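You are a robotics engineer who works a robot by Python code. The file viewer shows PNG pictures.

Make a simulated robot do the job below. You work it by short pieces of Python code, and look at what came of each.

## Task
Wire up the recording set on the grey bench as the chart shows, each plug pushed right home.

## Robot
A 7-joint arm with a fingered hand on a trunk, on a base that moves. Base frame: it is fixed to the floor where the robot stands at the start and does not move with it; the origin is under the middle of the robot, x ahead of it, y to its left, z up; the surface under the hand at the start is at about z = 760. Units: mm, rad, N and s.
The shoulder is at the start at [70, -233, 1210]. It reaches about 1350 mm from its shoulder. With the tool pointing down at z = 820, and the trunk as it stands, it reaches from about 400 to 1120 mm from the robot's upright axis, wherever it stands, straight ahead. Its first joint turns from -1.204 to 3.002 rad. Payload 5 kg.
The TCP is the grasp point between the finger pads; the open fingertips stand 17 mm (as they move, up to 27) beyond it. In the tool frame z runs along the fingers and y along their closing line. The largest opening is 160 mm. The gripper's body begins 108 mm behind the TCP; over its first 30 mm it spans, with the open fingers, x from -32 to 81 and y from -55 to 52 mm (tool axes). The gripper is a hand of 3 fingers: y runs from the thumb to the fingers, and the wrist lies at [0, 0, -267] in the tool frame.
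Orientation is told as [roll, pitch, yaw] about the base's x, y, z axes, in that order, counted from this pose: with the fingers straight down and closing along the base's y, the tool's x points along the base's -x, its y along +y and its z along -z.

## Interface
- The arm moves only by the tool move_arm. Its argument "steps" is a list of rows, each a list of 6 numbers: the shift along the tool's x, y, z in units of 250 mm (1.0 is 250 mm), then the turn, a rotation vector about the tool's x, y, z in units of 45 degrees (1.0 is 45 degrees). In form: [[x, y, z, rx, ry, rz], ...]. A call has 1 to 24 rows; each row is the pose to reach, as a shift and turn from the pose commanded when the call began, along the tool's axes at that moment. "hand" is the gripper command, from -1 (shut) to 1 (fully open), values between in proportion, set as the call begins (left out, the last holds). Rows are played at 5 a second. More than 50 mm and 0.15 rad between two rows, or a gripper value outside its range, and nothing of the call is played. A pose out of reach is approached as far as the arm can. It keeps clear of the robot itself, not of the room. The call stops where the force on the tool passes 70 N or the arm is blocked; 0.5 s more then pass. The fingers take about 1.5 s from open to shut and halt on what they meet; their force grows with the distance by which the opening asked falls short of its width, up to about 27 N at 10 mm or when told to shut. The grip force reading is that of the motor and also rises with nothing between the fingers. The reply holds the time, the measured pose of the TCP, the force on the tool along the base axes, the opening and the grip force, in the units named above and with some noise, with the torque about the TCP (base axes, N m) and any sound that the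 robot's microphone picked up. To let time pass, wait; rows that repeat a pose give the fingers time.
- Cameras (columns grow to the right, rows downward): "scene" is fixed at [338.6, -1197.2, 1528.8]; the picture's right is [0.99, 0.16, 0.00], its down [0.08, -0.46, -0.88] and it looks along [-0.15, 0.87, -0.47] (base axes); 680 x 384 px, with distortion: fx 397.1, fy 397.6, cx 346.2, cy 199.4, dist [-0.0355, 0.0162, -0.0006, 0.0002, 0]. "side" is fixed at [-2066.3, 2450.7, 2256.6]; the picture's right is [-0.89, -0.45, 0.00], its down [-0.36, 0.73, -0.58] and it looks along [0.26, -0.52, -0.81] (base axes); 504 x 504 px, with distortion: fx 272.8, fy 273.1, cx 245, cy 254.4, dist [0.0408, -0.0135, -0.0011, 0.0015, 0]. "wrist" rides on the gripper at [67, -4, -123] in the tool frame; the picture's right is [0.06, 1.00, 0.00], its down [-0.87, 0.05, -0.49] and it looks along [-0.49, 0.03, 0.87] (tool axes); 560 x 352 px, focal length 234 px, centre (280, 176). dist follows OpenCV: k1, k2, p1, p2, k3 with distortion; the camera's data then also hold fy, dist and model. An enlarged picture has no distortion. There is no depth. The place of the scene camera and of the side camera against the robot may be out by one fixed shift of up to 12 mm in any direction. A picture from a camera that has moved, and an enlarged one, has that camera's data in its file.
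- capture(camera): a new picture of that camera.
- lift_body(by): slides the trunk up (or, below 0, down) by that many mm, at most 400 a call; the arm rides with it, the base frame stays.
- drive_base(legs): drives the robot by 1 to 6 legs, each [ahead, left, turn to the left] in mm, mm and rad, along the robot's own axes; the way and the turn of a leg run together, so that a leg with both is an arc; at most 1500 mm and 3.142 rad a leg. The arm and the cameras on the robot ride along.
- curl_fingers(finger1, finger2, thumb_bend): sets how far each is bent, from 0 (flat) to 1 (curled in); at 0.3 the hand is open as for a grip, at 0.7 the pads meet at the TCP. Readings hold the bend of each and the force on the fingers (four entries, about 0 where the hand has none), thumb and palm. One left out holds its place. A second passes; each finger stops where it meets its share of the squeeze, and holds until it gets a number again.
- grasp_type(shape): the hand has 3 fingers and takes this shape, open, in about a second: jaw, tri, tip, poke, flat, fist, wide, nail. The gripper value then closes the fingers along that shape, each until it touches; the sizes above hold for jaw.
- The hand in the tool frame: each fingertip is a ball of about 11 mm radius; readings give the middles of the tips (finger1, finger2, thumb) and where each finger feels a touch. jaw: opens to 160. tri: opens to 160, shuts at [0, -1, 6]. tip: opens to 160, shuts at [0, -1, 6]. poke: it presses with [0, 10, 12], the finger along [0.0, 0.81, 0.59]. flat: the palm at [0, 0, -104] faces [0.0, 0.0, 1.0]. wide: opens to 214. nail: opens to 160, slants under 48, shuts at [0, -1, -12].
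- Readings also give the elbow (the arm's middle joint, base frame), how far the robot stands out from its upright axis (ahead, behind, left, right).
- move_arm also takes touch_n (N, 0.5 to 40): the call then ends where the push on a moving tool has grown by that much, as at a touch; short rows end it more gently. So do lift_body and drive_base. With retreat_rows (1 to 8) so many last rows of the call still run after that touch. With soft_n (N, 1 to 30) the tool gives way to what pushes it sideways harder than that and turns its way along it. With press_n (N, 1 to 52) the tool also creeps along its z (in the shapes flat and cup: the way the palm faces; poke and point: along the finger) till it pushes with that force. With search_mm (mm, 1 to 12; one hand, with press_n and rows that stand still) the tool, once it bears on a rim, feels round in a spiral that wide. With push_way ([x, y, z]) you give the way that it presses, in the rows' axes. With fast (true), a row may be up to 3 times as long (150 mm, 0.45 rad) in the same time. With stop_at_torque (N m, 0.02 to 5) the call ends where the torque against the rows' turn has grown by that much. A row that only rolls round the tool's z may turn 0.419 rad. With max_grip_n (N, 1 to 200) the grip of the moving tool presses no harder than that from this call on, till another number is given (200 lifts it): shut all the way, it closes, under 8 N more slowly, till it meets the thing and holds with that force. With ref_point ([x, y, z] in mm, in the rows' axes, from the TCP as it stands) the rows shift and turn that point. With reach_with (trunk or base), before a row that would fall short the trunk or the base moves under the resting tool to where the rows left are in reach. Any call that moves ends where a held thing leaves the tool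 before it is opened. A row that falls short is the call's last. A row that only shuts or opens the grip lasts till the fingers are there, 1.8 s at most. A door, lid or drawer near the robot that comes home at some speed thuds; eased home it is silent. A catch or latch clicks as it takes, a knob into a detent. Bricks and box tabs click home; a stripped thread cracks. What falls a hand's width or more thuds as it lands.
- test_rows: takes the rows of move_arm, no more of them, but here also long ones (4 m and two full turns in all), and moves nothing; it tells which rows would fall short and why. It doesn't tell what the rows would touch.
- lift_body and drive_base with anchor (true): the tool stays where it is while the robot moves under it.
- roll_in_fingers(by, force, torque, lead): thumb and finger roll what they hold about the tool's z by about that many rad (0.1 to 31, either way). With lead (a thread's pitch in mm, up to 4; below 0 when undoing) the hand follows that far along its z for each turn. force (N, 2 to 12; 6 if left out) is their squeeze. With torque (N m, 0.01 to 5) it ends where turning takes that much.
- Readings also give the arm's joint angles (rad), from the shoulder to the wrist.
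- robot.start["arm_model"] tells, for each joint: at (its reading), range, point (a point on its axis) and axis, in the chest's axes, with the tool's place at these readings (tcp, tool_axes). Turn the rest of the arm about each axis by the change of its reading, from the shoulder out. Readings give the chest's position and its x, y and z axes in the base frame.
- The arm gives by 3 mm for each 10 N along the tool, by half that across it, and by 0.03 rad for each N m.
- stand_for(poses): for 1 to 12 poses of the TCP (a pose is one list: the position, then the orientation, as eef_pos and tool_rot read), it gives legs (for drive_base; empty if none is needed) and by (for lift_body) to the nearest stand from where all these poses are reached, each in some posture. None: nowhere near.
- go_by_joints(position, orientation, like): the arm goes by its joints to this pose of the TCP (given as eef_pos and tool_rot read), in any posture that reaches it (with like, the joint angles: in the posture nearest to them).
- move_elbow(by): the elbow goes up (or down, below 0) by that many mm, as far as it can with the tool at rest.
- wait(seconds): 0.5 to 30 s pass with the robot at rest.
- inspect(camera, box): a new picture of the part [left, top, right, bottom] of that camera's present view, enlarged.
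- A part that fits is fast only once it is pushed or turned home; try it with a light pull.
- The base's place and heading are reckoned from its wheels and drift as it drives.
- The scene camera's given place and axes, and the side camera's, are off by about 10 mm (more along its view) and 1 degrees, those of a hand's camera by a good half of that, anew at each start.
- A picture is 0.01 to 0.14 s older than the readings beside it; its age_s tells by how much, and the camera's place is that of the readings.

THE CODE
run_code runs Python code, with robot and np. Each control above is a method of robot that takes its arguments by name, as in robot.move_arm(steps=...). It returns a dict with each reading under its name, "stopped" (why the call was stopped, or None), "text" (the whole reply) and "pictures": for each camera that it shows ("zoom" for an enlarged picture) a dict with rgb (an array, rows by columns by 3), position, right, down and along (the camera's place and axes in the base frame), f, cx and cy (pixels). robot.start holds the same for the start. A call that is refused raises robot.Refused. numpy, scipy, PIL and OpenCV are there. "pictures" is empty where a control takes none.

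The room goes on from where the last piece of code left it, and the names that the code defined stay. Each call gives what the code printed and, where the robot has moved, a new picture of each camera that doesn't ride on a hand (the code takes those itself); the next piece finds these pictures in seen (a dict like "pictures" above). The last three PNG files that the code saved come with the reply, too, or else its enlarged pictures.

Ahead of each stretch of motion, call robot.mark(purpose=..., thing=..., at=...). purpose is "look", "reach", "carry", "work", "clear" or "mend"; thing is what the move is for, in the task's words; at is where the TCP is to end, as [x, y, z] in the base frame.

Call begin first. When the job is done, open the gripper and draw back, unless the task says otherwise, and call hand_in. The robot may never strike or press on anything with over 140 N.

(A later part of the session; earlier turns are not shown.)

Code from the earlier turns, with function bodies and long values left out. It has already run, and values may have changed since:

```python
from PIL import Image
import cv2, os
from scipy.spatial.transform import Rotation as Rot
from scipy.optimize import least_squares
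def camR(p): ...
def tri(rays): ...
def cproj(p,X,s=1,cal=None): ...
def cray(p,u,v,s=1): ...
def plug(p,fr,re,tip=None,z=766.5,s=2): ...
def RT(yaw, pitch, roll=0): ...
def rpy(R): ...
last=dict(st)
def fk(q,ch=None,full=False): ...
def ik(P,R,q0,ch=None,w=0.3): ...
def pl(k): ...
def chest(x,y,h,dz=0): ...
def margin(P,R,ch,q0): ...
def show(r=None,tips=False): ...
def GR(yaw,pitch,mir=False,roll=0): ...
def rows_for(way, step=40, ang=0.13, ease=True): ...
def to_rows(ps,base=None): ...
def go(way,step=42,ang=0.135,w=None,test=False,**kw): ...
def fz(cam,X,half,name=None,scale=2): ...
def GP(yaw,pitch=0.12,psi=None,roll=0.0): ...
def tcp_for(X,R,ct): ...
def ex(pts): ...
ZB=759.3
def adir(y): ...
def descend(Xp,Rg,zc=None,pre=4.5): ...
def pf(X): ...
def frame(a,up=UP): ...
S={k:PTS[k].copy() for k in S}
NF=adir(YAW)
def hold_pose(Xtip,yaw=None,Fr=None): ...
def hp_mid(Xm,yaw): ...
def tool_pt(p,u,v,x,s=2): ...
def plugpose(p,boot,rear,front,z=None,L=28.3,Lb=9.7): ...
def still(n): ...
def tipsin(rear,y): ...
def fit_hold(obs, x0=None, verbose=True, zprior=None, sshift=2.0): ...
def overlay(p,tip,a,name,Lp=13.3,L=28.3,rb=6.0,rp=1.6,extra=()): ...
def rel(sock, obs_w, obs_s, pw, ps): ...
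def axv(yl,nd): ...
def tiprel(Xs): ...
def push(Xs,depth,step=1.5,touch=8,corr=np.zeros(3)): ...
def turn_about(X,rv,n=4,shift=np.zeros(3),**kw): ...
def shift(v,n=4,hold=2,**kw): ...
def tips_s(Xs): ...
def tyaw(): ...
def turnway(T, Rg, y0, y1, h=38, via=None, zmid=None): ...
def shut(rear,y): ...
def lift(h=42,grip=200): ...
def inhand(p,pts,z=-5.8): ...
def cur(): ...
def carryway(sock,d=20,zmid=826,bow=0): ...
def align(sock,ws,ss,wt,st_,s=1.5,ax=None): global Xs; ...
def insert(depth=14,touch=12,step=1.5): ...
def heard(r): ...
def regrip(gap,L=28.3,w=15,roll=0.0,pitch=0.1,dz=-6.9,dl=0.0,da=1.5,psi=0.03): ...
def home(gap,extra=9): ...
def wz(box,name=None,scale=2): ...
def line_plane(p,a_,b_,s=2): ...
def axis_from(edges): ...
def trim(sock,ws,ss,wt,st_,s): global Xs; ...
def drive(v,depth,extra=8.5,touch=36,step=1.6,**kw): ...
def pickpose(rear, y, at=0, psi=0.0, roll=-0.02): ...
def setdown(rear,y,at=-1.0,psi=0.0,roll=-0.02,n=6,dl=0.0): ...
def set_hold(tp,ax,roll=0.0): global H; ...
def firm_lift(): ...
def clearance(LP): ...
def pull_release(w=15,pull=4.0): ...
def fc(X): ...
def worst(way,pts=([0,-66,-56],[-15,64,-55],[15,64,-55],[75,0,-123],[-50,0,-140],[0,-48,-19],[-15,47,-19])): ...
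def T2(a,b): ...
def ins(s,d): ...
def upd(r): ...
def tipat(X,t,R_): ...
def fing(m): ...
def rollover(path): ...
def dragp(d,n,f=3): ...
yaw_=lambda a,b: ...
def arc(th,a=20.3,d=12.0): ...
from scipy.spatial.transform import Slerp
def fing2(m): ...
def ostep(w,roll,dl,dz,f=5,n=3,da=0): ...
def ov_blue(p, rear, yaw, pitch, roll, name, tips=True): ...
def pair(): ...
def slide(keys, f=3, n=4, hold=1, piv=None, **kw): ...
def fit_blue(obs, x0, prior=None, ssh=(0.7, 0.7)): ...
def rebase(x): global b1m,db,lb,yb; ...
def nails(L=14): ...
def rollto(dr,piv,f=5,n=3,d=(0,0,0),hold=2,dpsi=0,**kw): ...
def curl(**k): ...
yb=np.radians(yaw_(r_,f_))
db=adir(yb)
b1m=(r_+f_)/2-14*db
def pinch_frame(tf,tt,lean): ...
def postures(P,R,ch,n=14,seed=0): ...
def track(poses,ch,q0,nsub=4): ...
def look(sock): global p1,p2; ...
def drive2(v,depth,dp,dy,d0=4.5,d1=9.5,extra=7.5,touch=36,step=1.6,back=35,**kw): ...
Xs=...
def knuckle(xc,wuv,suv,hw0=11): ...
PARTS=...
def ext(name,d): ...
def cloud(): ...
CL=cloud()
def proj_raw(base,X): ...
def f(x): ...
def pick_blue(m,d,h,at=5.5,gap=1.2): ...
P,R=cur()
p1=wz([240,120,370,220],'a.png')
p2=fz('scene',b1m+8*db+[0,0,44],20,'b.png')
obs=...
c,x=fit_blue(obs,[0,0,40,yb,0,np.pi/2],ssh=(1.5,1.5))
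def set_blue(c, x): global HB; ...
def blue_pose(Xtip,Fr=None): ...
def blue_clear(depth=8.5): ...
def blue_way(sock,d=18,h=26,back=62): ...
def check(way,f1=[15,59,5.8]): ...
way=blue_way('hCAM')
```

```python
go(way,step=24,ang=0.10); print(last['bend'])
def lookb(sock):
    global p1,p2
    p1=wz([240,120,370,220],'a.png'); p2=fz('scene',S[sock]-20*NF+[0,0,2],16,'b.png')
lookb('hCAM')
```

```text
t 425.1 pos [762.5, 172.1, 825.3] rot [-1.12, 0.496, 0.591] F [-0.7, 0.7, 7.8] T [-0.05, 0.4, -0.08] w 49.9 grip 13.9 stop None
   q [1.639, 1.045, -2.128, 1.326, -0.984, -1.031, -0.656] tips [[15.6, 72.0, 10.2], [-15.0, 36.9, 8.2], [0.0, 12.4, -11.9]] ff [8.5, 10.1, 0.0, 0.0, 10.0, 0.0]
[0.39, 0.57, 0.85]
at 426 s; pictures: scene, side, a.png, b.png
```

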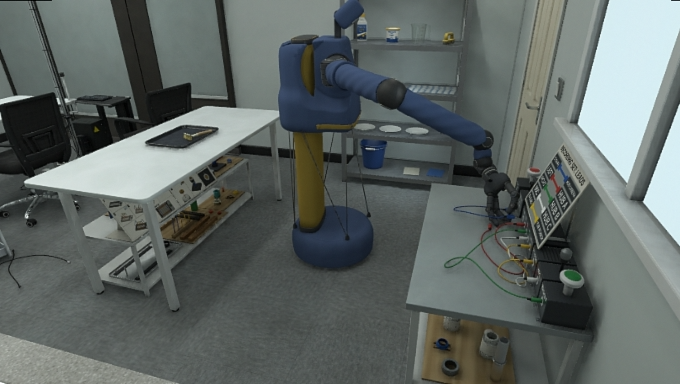

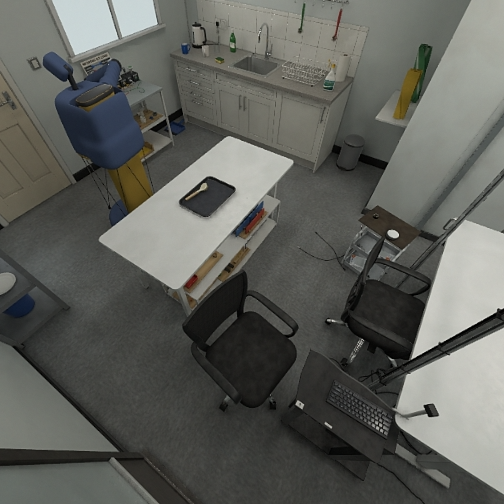

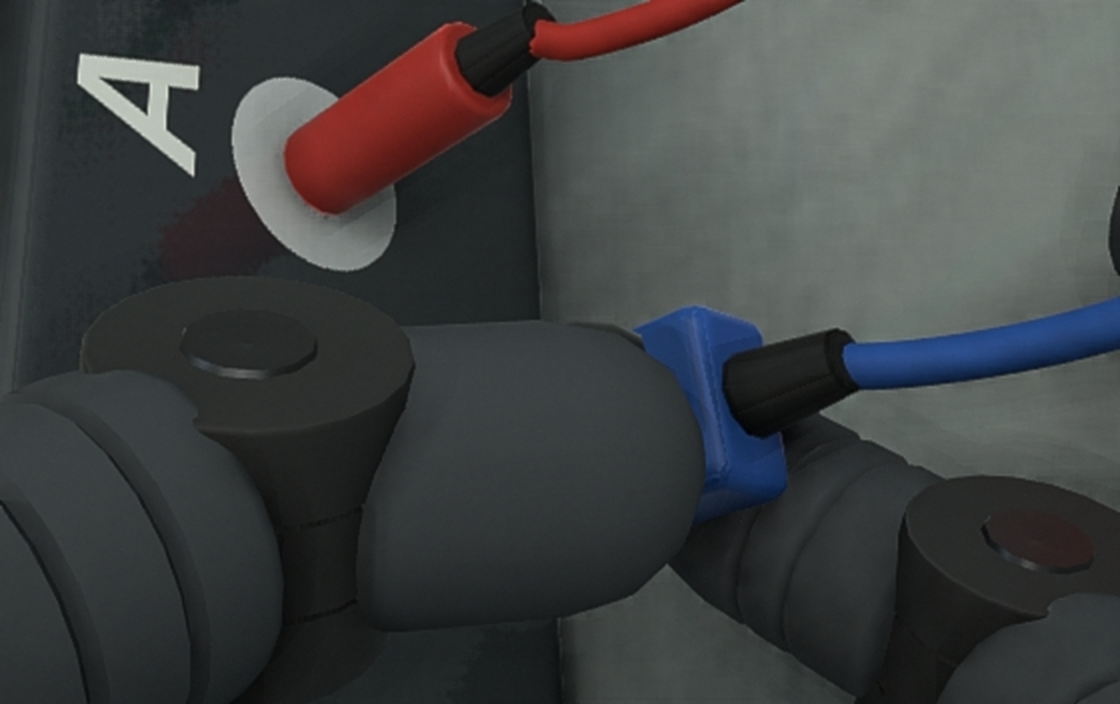

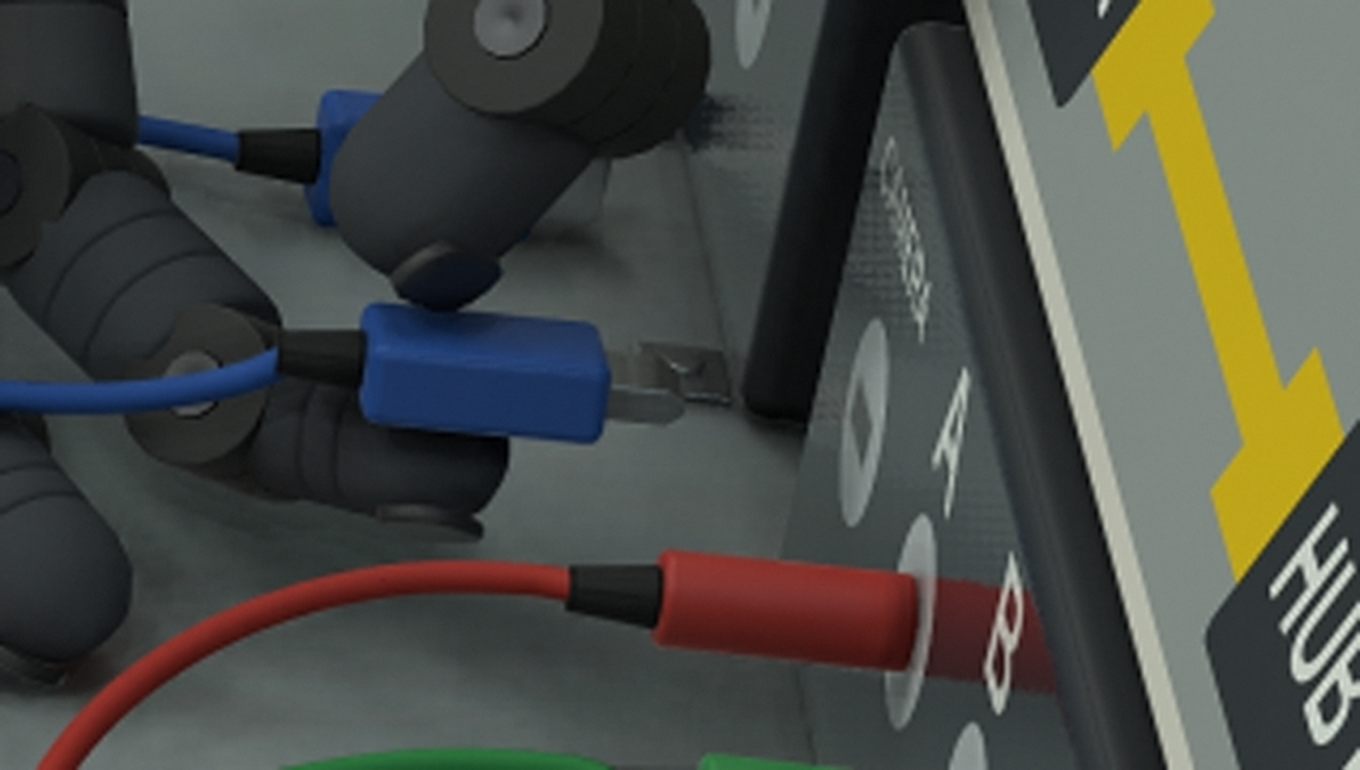

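```python
robot.mark(purpose='mend',thing='blue plug',at=list(cur()[0]+[0,0,8]))
P,R=cur(); go([(P+[0,0,9],R)],step=5); print(last['bend'])
upd(robot.curl_fingers(finger1=0.50)); show(); print(last['bend'])
upd(robot.wait(seconds=1.0)); show(); print(last['bend'],last.get('touch'))
lookb('hCAM')
```

```text
t 426.4 pos [764.2, 170.4, 832.8] rot [-1.129, 0.498, 0.596] F [0.8, -0.6, 3.7] T [-0.07, 0.07, -0.01] w 58.0 grip 10.3 stop None
   q [1.649, 1.052, -2.131, 1.335, -0.977, -1.04, -0.668] tips [[14.7, 81.3, 6.8], [-15.5, 33.8, 8.6], [-0.2, 11.9, -9.9]] ff [3.3, 9.1, 0.1, 0.1, 8.9, 0.0]
[0.35, 0.58, 0.83]
t 427.4 pos [764.2, 170.2, 832.4] rot [-1.128, 0.49, 0.595] F [0.3, 0.5, 0.3] T [0.03, -0.02, 0.0] w 48.1 grip 10.3 stop None
   q [1.651, 1.054, -2.131, 1.335, -0.977, -1.037, -0.663] tips [[14.6, 68.9, 9.6], [-15.5, 33.8, 8.6], [0.2, 9.4, -9.9]] ff [0.0, 10.4, 0.1, 0.0, 10.4, 0.1]
[0.41, 0.58, 0.86]
t 428.5 pos [764.1, 170.2, 832.5] rot [-1.128, 0.49, 0.595] F [-0.2, -0.4, -0.3] T [-0.01, 0.01, -0.02] w 47.7 grip 10.9 stop None
   q [1.651, 1.054, -2.131, 1.337, -0.977, -1.037, -0.663] tips [[14.6, 68.9, 9.6], [-14.7, 34.5, 8.0], [-0.7, 11.0, -11.2]] ff [0.0, 11.1, 0.0, 0.1, 11.0, 0.0]
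[0.41, 0.58, 0.87] [None, [-12.0, 28.2, 3.7], [-6.5, 19.1, 0.8]]
at 429 s; pictures: scene, side, a.png, b.png
```

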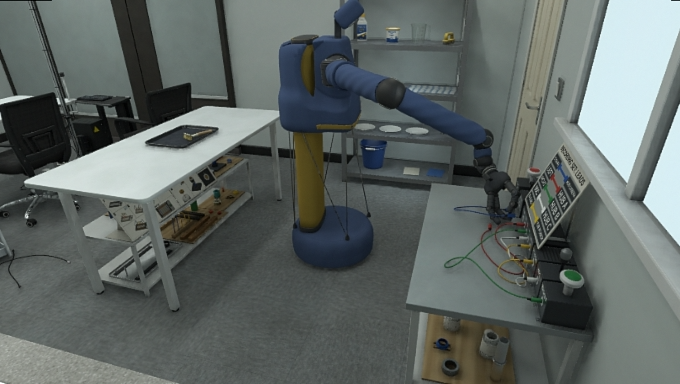

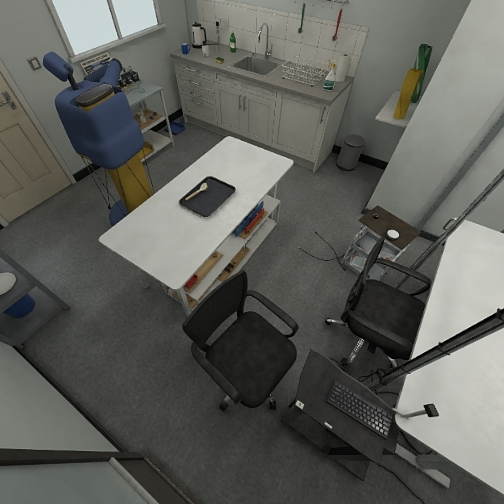

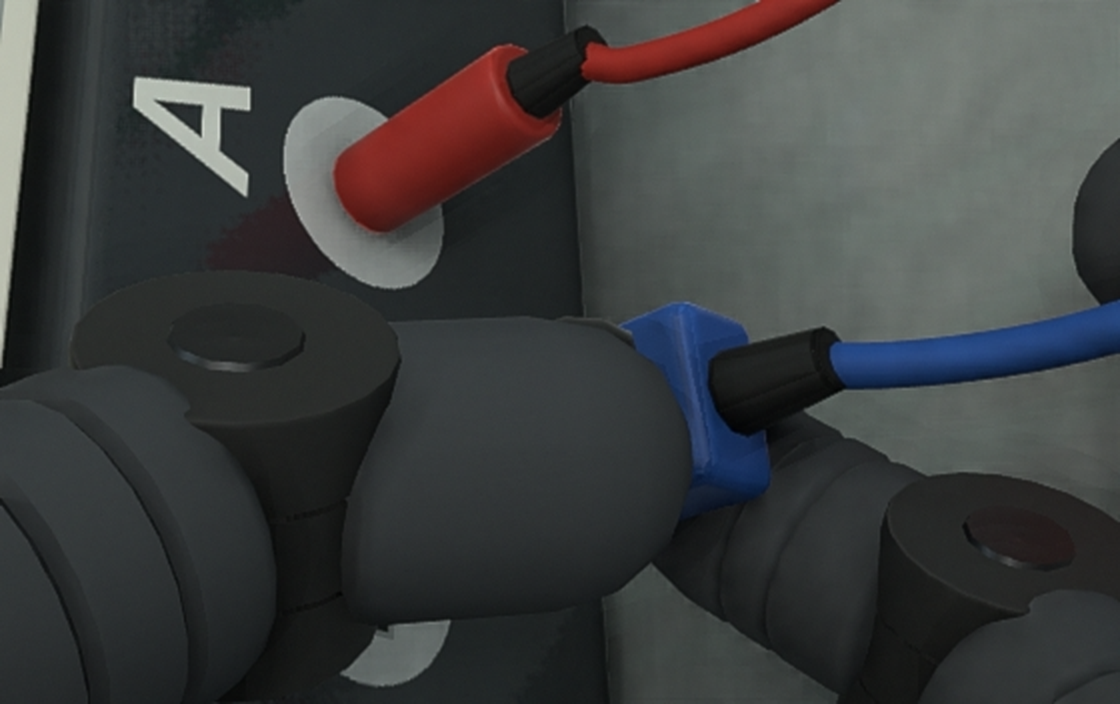

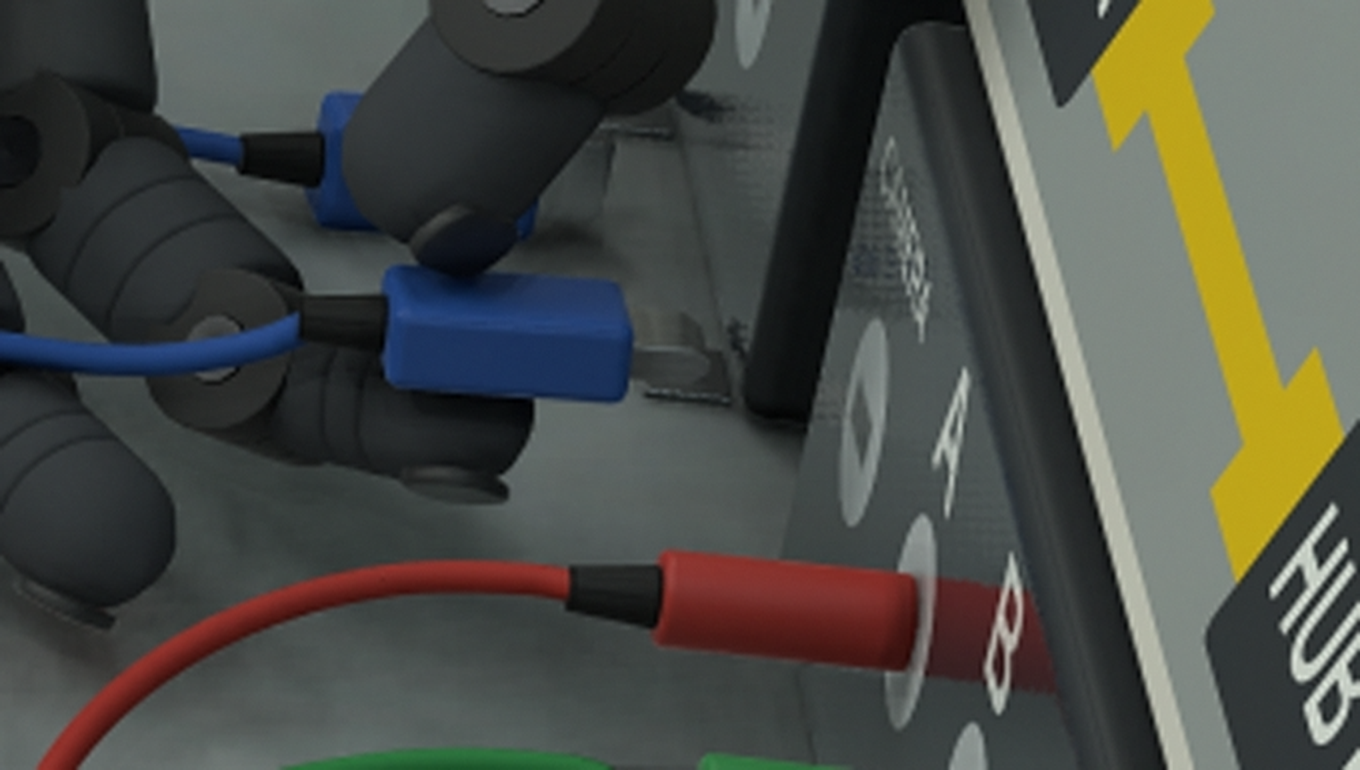

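```python
upd(robot.curl_fingers(finger1=0.49)); show(); print(last['bend'],last.get('touch'))
p1=wz([240,130,370,230],'a.png'); p2=fz('scene',S['hCAM']-24*NF+[0,0,5],12,'b.png')
```

```text
t 430.1 pos [764.1, 170.2, 832.4] rot [-1.128, 0.49, 0.595] F [0.5, -0.3, -0.4] T [0.01, 0.0, 0.0] w 34.9 grip 10.6 stop None
   q [1.651, 1.054, -2.131, 1.337, -0.977, -1.037, -0.663] tips [[14.7, 55.1, 6.9], [-14.7, 34.5, 8.0], [-0.7, 11.0, -11.2]] ff [0.0, 10.1, 0.1, 0.1, 10.4, 0.0]
[0.48, 0.58, 0.86] [None, [-12.4, 28.0, 4.4], [-8.0, 18.6, -0.1]]
at 431 s; pictures: scene, side, a.png, b.png
```

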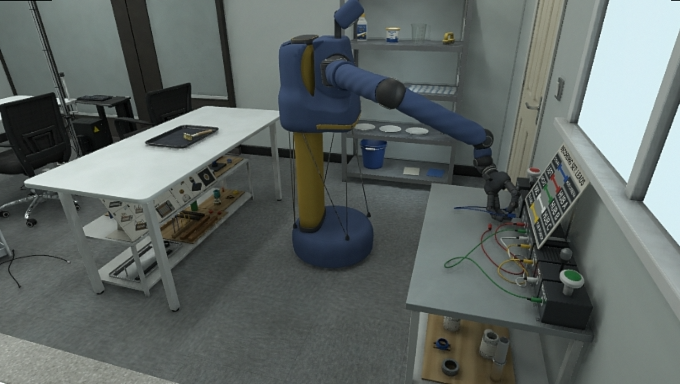

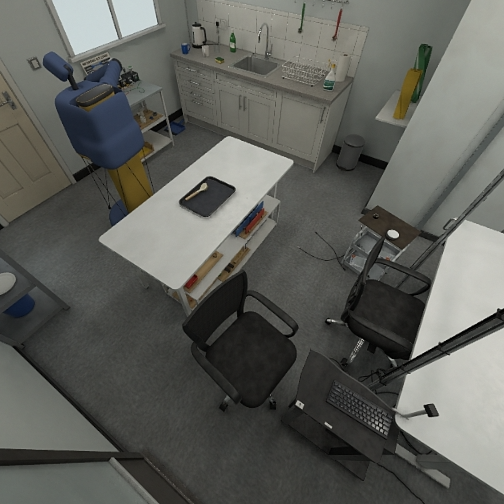

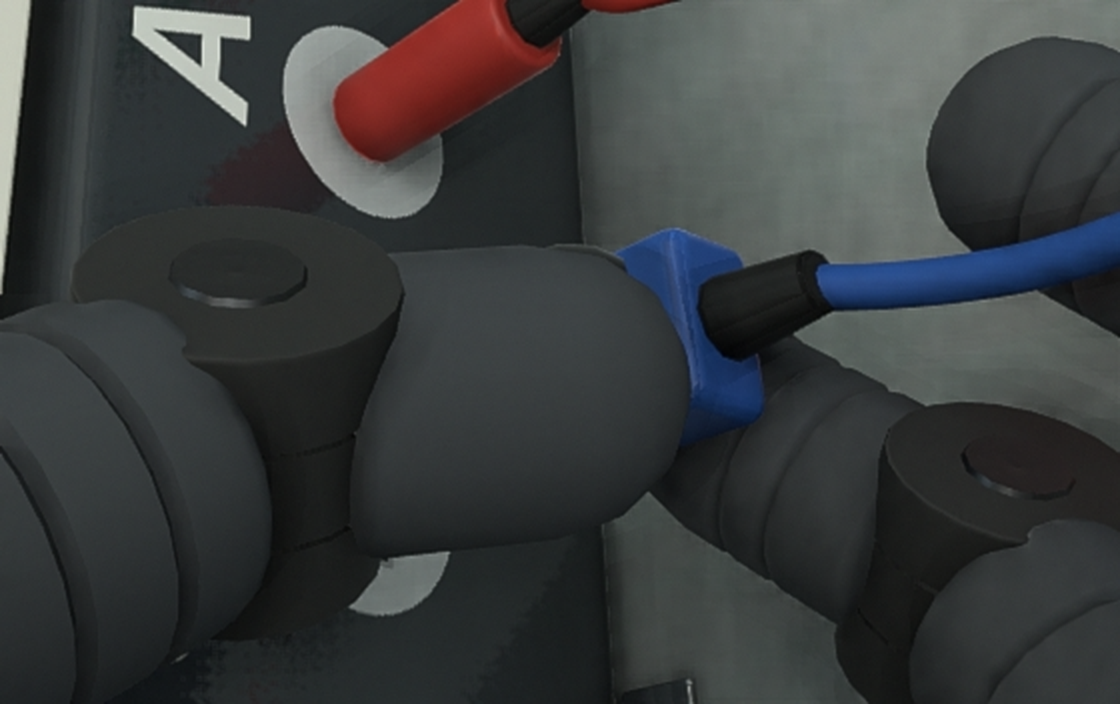

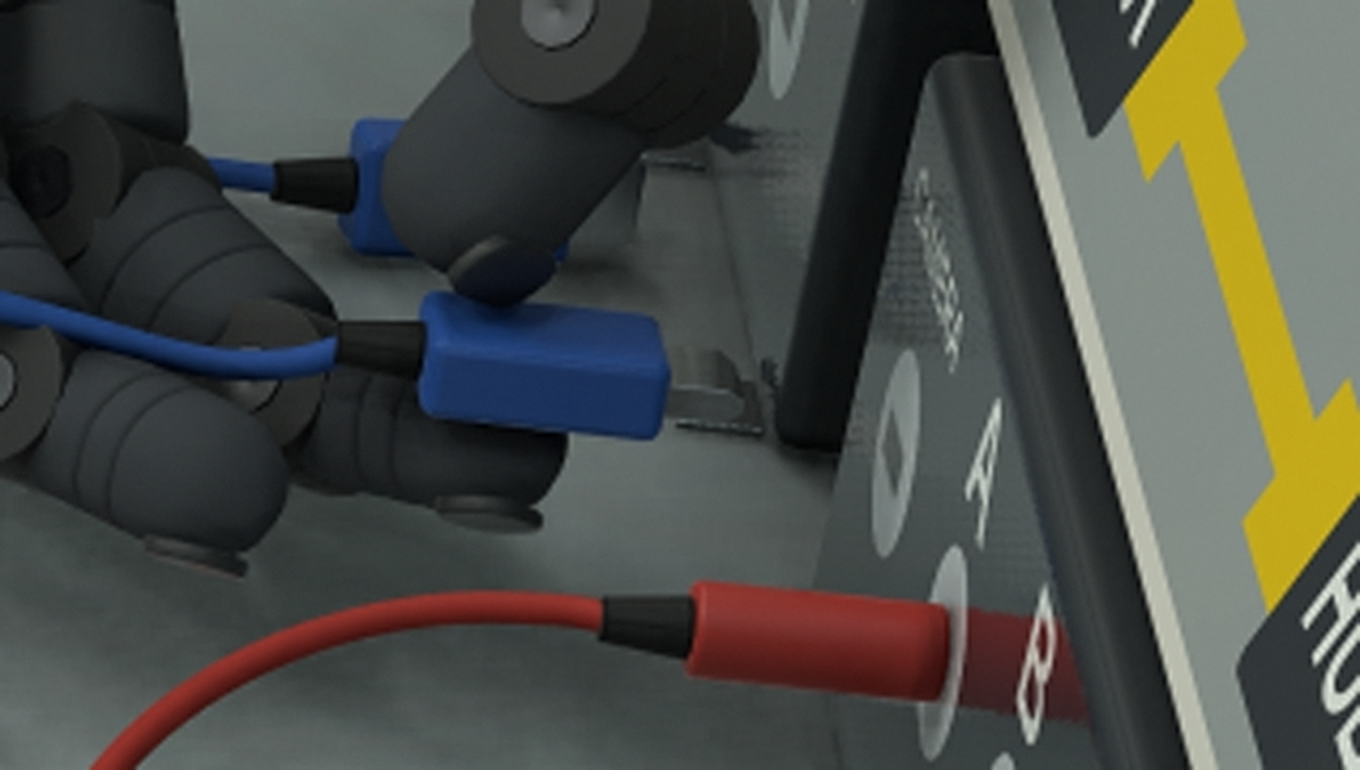

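```python
FN=frame(NF)
def fit_at(sock,obs,sobs,x0=None,prior=None):
    # plug tip relative to the socket (along,left,up), its yaw,pitch,roll; the socket's shift in the arm's frame; a shift of the scene view
    def parts(x): return S[sock]+FN@x[6:9],FN@(Rot.from_euler('z',x[3])*Rot.from_euler('y',x[4])*Rot.from_euler('x',x[5])).as_matrix()
    def res(p,X,u,v,x,sg):
        if p['cam']=='scene': X=X+camR(p)@np.array([x[9],x[10],0])
        return list((cproj(p,X,2)-[u,v])/(sg*2*p['f']/np.linalg.norm(X-p['position'])))
    def f(x):
        Xs_,Fw=parts(x); r=[]
        for p,u,v,q in obs: r+=res(p,Xs_+FN@x[:3]+Fw@(np.array(q,float)-[36.5,0,0]),u,v,x,0.45)
        for p,u,v,q in sobs: r+=res(p,Xs_+FN@np.array(q,float),u,v,x,0.25)
        r+=list(x[6:9]/3)+list(x[9:]/2)
        for i,(m,s_) in (prior or {}).items(): r.append((x[i]-m)/s_)
        return np.array(r)
    s=least_squares(f,np.r_[-18,0,0,np.zeros(8)] if x0 is None else x0); x=s.x
    sd=np.sqrt(np.diag(np.linalg.inv(s.jac.T@s.jac)))
    print('tip rel',x[:3],'+-',sd[:3],'yaw,pitch,roll',np.degrees(x[3:6]),'+-',np.degrees(sd[3:6]),'socket shift',x[6:9],'scene',x[9:],'\nres',s.fun)
    global Xs,HB
    Xs,Fw=parts(x); P,R=cur(); HB={'R':R.T@Fw,'tip':R.T@(Xs+FN@x[:3]-P)}
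    for p,name in [(p1,'a.png'),(p2,'b.png')]:
        sh=camR(p)@np.array([x[9],x[10],0]) if p['cam']=='scene' else 0
        e=Rot.from_matrix(Fw).as_euler('ZYX'); ov_blue(p,Xs+FN@x[:3]-36.5*Fw[:,0]+sh,e[0],e[1],e[2],name,tips=False)
        im=np.array(Image.open(name)).copy()
        for c in {tuple(q) for _,_,_,q in sobs if q[2]==0 and abs(q[1]) in (0,50.1,100.2)}|{(0,0,0)}:
            pts=np.array([cproj(p,Xs+sh+FN@(np.array(c)+[0,RD*np.cos(t),RD*np.sin(t)]),2) for t in np.linspace(0,6.283,60)]); cv2.polylines(im,[pts.round().astype(np.int32)],True,(0,255,255),1)
        pts=np.array([cproj(p,Xs+sh+FN@np.array([0,a*6.5,b*2.25]),2) for a,b in [(1,1),(1,-1),(-1,-1),(-1,1)]]); cv2.polylines(im,[pts.round().astype(np.int32)],True,(255,255,0),1)
        Image.fromarray(im).save(name)
    return x
RD=13.0; print(FN.T@(S['A']-S['hCAM']))
obs=[(p1,676,230,(0.3,-7.6,4.6)),(p1,740,259,(0.3,-7.6,-4.6)),(p1,759,417,(0.3,7.6,-4.6)),(p1,697,392,(0.5,7.4,4.4)),(p1,819,281,(-9.7,0,0)),(p1,724,320,(0,0,0)),
     (p2,430,295,(0.3,7.6,4.6)),(p2,655,318,(27.7,7.6,4.6)),(p2,668,372,(27.7,-7.5,4.5)),(p2,655,437,(27.7,-7.6,-4.6)),(p2,426,414,(0.3,-7.6,-4.6)),(p2,338,342,(-9.7,0,0))]
sobs=[(p1,363,122,(0,-50.1,0)),(p2,895,452,(0,0,0)),(p2,943,652,(0,-50.1,0))]
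x=fit_at('hCAM',obs,sobs)
```

```text
[ -0.27 -50.15   0.1 ]
tip rel [-19.79  -0.57   6.59] +- [0.2  0.81 0.54] yaw,pitch,roll [ 0.21 -1.02 -2.21] +- [1.14 0.85 1.43] socket shift [0.71 0.03 1.87] scene [-0.76  1.63] 
res [ 0.06  0.02  0.3  -0.24  0.74 -0.37 -0.39 -0.07 -0.67  0.52 -0.35  0.27 -2.06 -0.56  1.05  0.01  1.01  0.05  1.17  0.44 -1.18 -0.33 -0.33  0.49
  0.34 -0.07  0.37 -0.08 -0.16 -0.07  0.24  0.01  0.62 -0.38  0.81]
at 431 s; pictures: a.png, b.png
```

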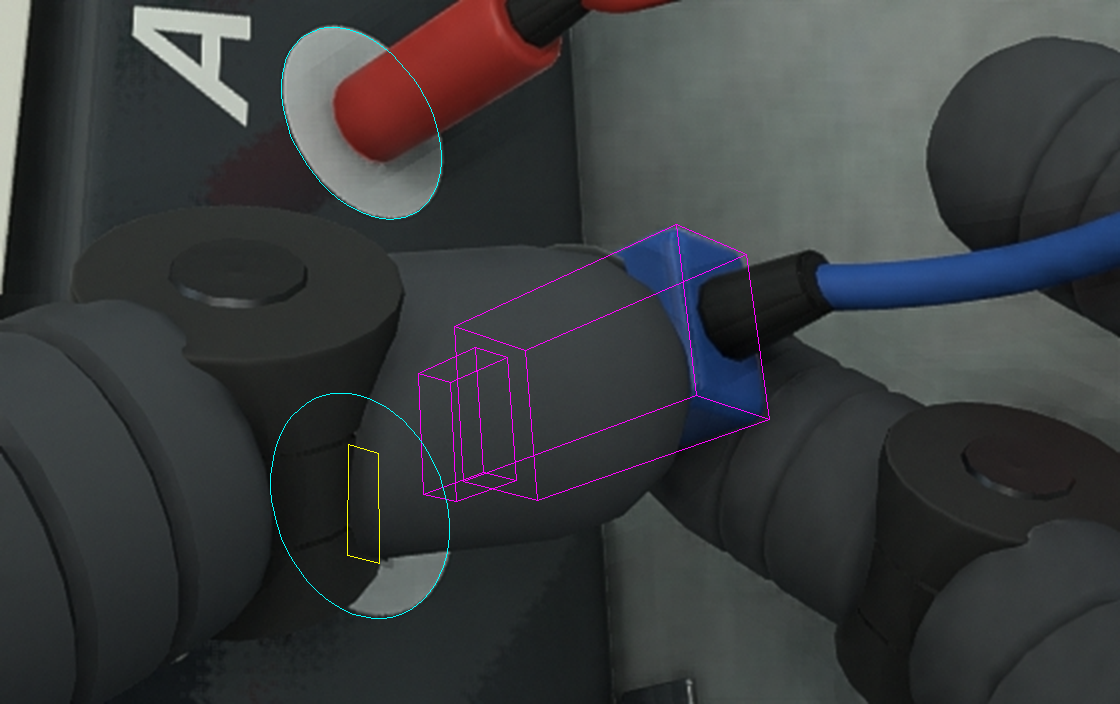

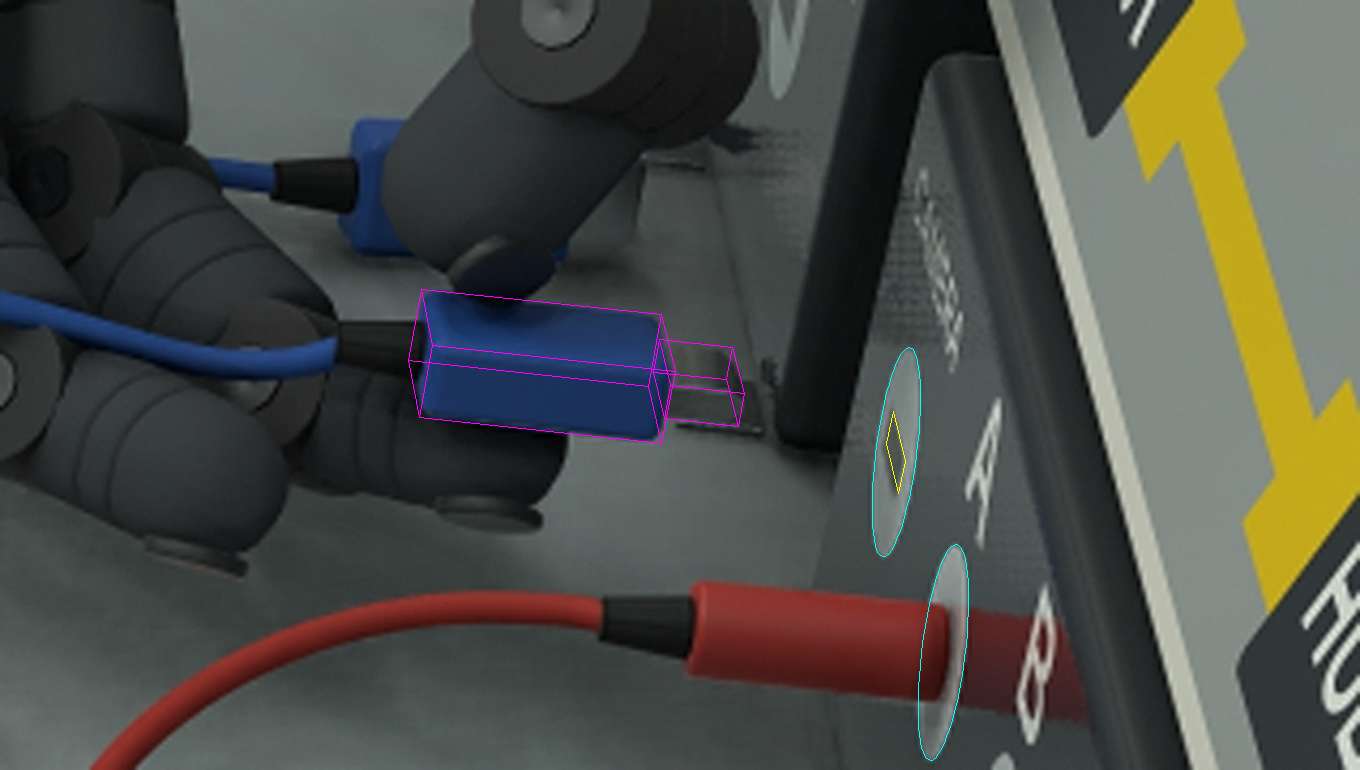

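```python
p3=wz(None,'c.png'); p4=fz('scene',S['hCAM']-24*NF+[0,0,35],26,'b.png')
P,R=cur()
def on_x(p,u,v,x):
    o,d=cray(p,u,v,2); o=R.T@(o-P); d=R.T@d; return o+d*(x-o[0])/d[0]
print('thumb last',on_x(p1,238,272,12.4),'f2 last',on_x(p1,1018,466,-4.5))
```

```text
thumb last [ 12.4  -12.88 -18.33] f2 last [ -4.5   50.32 -12.46]
at 434 s; pictures: c.png, b.png
```

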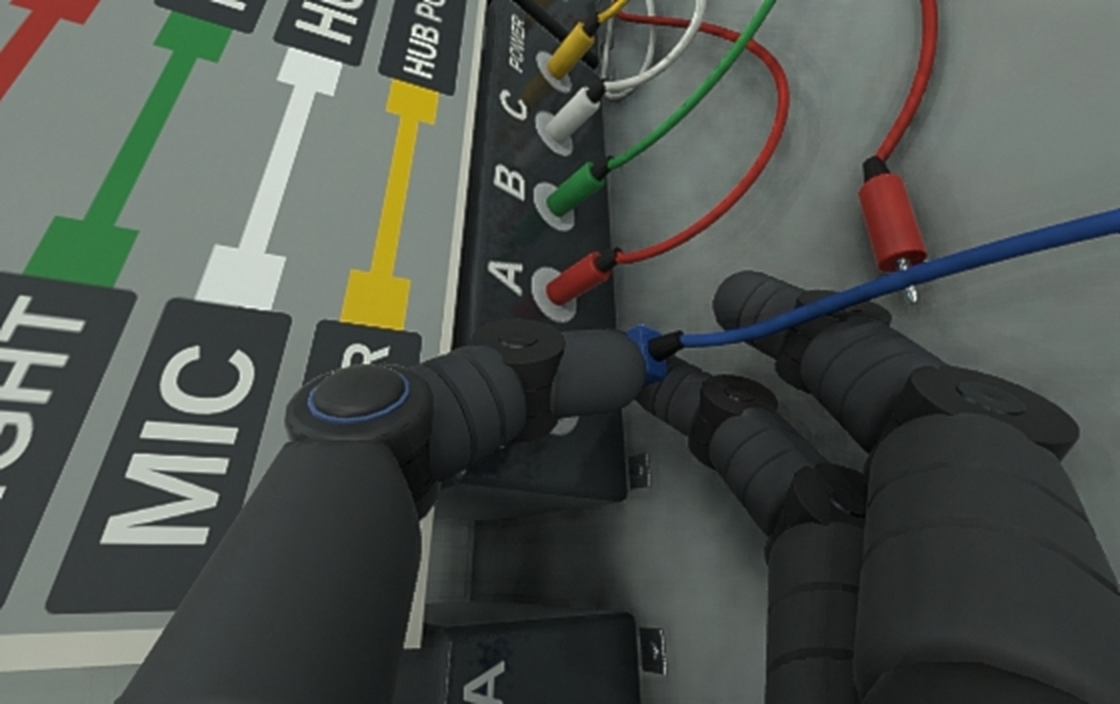

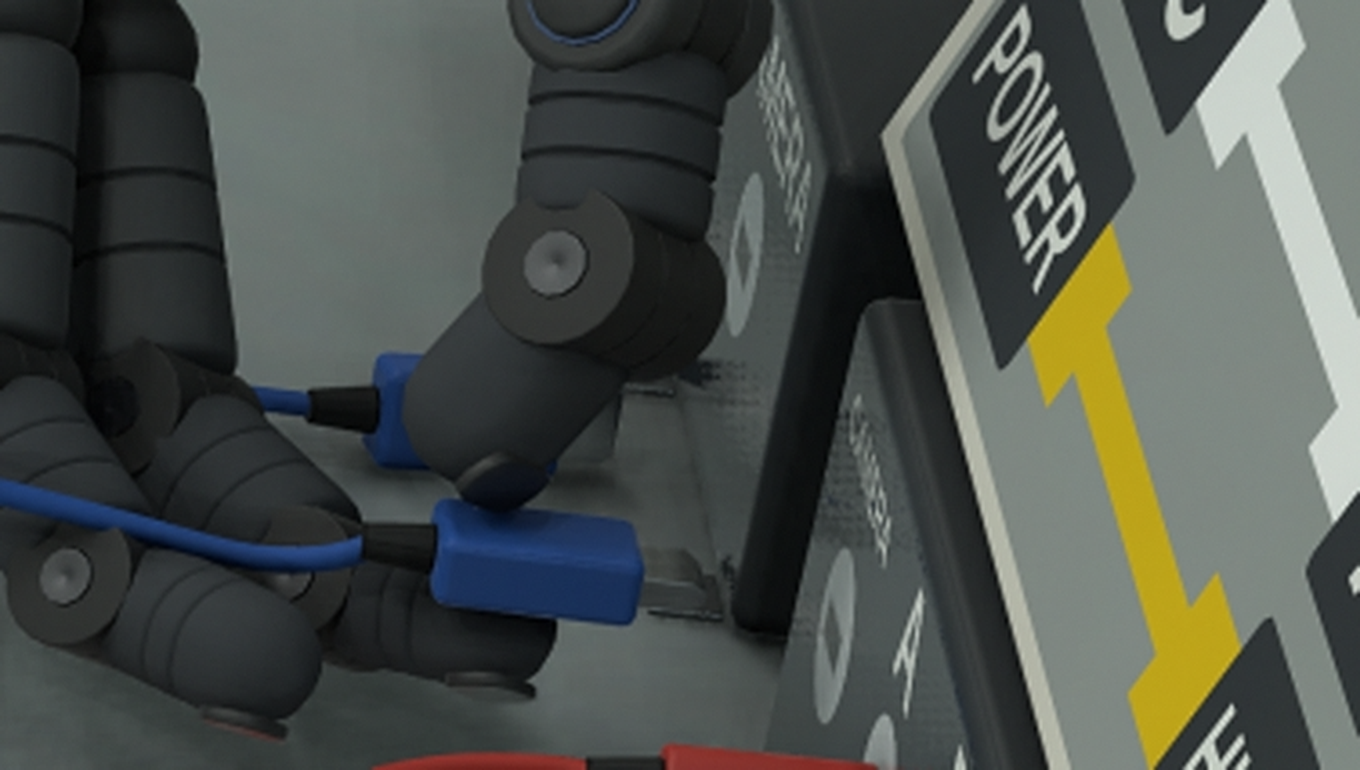

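```python
km=on_x(p3,358,392,14.3); print(km)
PARTS['th last']=([0,-12.9,-18.3],11.3,12); PARTS['th mid']=([0,km[1],km[2]],13,15); PARTS['f2 last']=([-15,50.3,-12.5],10,10.5); CL=cloud(); blue_clear()
def on_face(p,u,v,back=0):
    o,d=cray(p,u,v,2); t=((Xs+back*NF-o)@NF)/(d@NF); return FN.T@(o+d*t-Xs)
print('hub front corner top',on_face(p4,868,305),'bottom',on_face(p3,626,498),'top(wrist)',on_face(p3,440,480))
X,e=tri([cray(p3,420,648,2),cray(p4,886,133,2)]); print('chart corner',FN.T@(X-Xs),e)
```

```text
[ 14.3  -41.67 -48.2 ]
deepest before the hand touches: 4.6 [-11.04 -22.69 -12.65] z 842.8626414358291 left 14.225487582543154
below the axis {'f2 last': np.float64(32.0), 'f2 mid': np.float64(28.2), 'f1 last(.5)': np.float64(27.5), 'f1 mid(.5)': np.float64(16.7), 'body f': np.float64(-16.3)}
tips [array([-60.84, -11.22, -16.45]), array([-28.41,   4.06, -14.27]), array([-31.49,   9.28,  18.59]), array([-58.99, -10.81, -12.63])]
hub front corner top [-0.   30.67 37.05] bottom [  0.    33.11 -38.75] top(wrist) [-0.   34.65 45.53]
chart corner [ 6.89 79.6  42.69] [0.37 0.37]
at 434 s; pictures: none, as the robot has not moved
```

```python
robot.mark(purpose='carry',thing='blue plug',at=list(blue_pose(Xs-3*NF)[0]))
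Fr=FN@Rot.from_euler('y',-0.02).as_matrix()@Rot.from_euler('x',-0.012).as_matrix()
go([blue_pose(Xs-10*NF+[0,0,1],Fr),blue_pose(Xs-3*NF,Fr)],step=6); print(last['bend'],last.get('touch'))
p1=wz([240,110,370,210],'a.png'); p2=fz('scene',S['hCAM']-24*NF+[0,0,5],12,'b.png')
```

```text
t 435.6 pos [782.0, 169.4, 825.4] rot [-1.106, 0.473, 0.604] F [-1.1, 0.0, 0.5] T [0.0, 0.01, -0.02] w 34.9 grip 10.1 stop None
   q [1.639, 1.03, -2.124, 1.285, -0.946, -0.993, -0.686] tips [[15.6, 53.8, 6.4], [-15.2, 33.3, 8.3], [-0.1, 9.9, -10.1]] ff [0.0, 9.8, 0.0, 0.0, 10.2, 0.0]
[0.48, 0.58, 0.87] [None, [-12.0, 27.3, 5.6], [-6.6, 18.1, -0.3]]
at 436 s; pictures: scene, side, a.png, b.png
```

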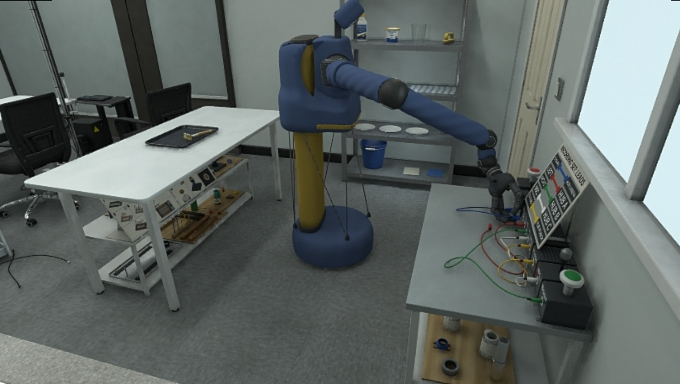

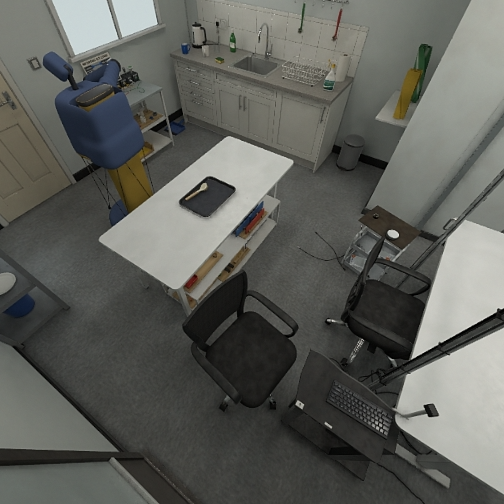

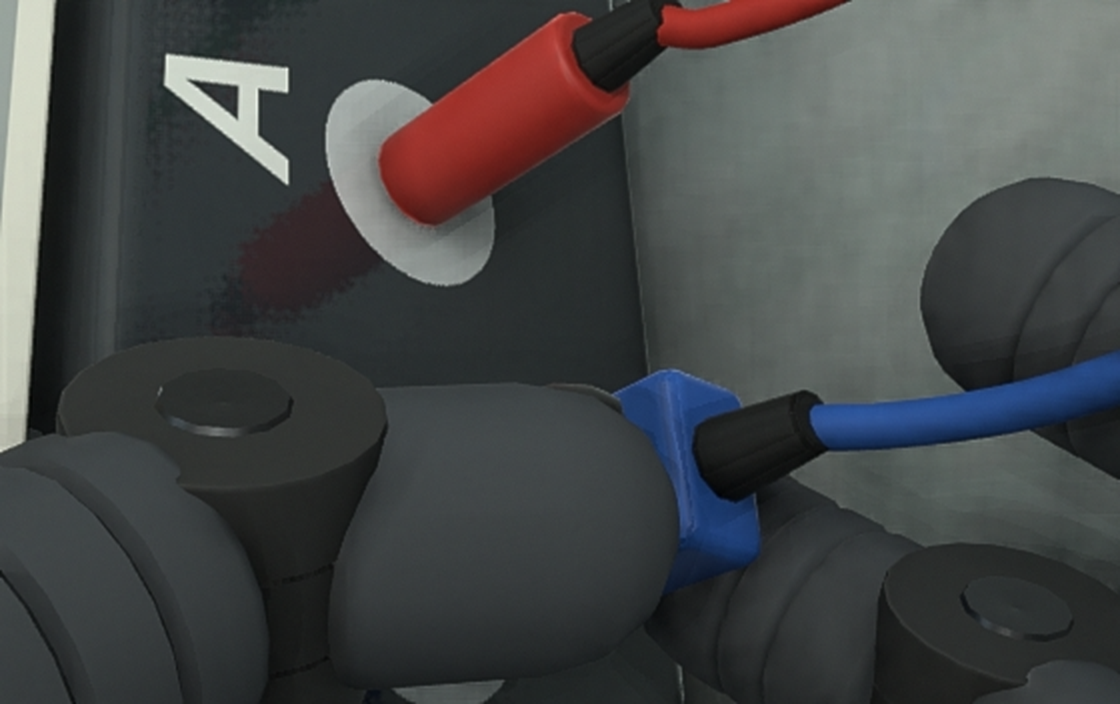

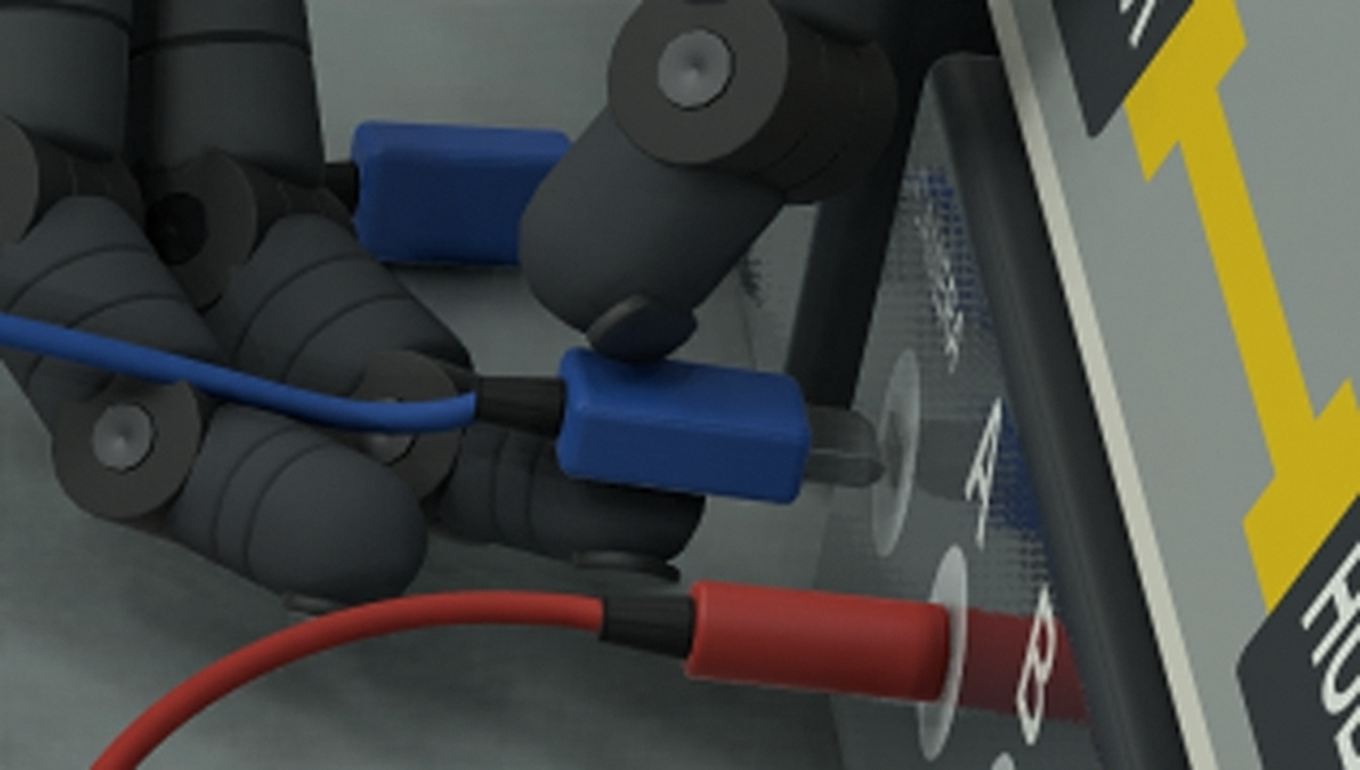

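```python
obs=[(p1,671,371,(0.3,-7.6,4.6)),(p1,735,399,(0.3,-7.6,-4.6)),(p1,755,557,(0.3,7.6,-4.6)),(p1,692,533,(0.5,7.4,4.4)),(p1,814,421,(-9.7,0,0)),(p1,719,461,(0,0,0)),
     (p2,569,351,(0.3,7.6,4.6)),(p2,793,377,(27.7,7.6,4.6)),(p2,808,434,(27.7,-7.5,4.5)),(p2,793,501,(27.7,-7.6,-4.6)),(p2,563,473,(0.3,-7.6,-4.6)),(p2,477,399,(-9.7,0,0))]
sobs=[(p1,410,183,(0,-50.1,0)),(p2,895,452,(0,0,0)),(p2,943,652,(0,-50.1,0))]
x=fit_at('hCAM',obs,sobs)
```

```text
tip rel [-2.63 -0.31  0.33] +- [0.2  0.82 0.55] yaw,pitch,roll [ 0.46  0.05 -0.58] +- [1.15 0.85 1.45] socket shift [1.36 0.94 0.77] scene [-1.16  1.04] 
res [ 0.09  0.12  0.63 -0.08  0.96 -0.43 -0.26 -0.22 -0.87  0.4  -0.15  0.17 -2.06 -0.5   1.31  0.19  1.03  0.44  1.18 -0.14 -0.81 -0.44 -0.43  0.25
 -0.07 -0.    0.24  0.06 -0.31 -0.    0.45  0.31  0.26 -0.58  0.52]
at 436 s; pictures: a.png, b.png
```

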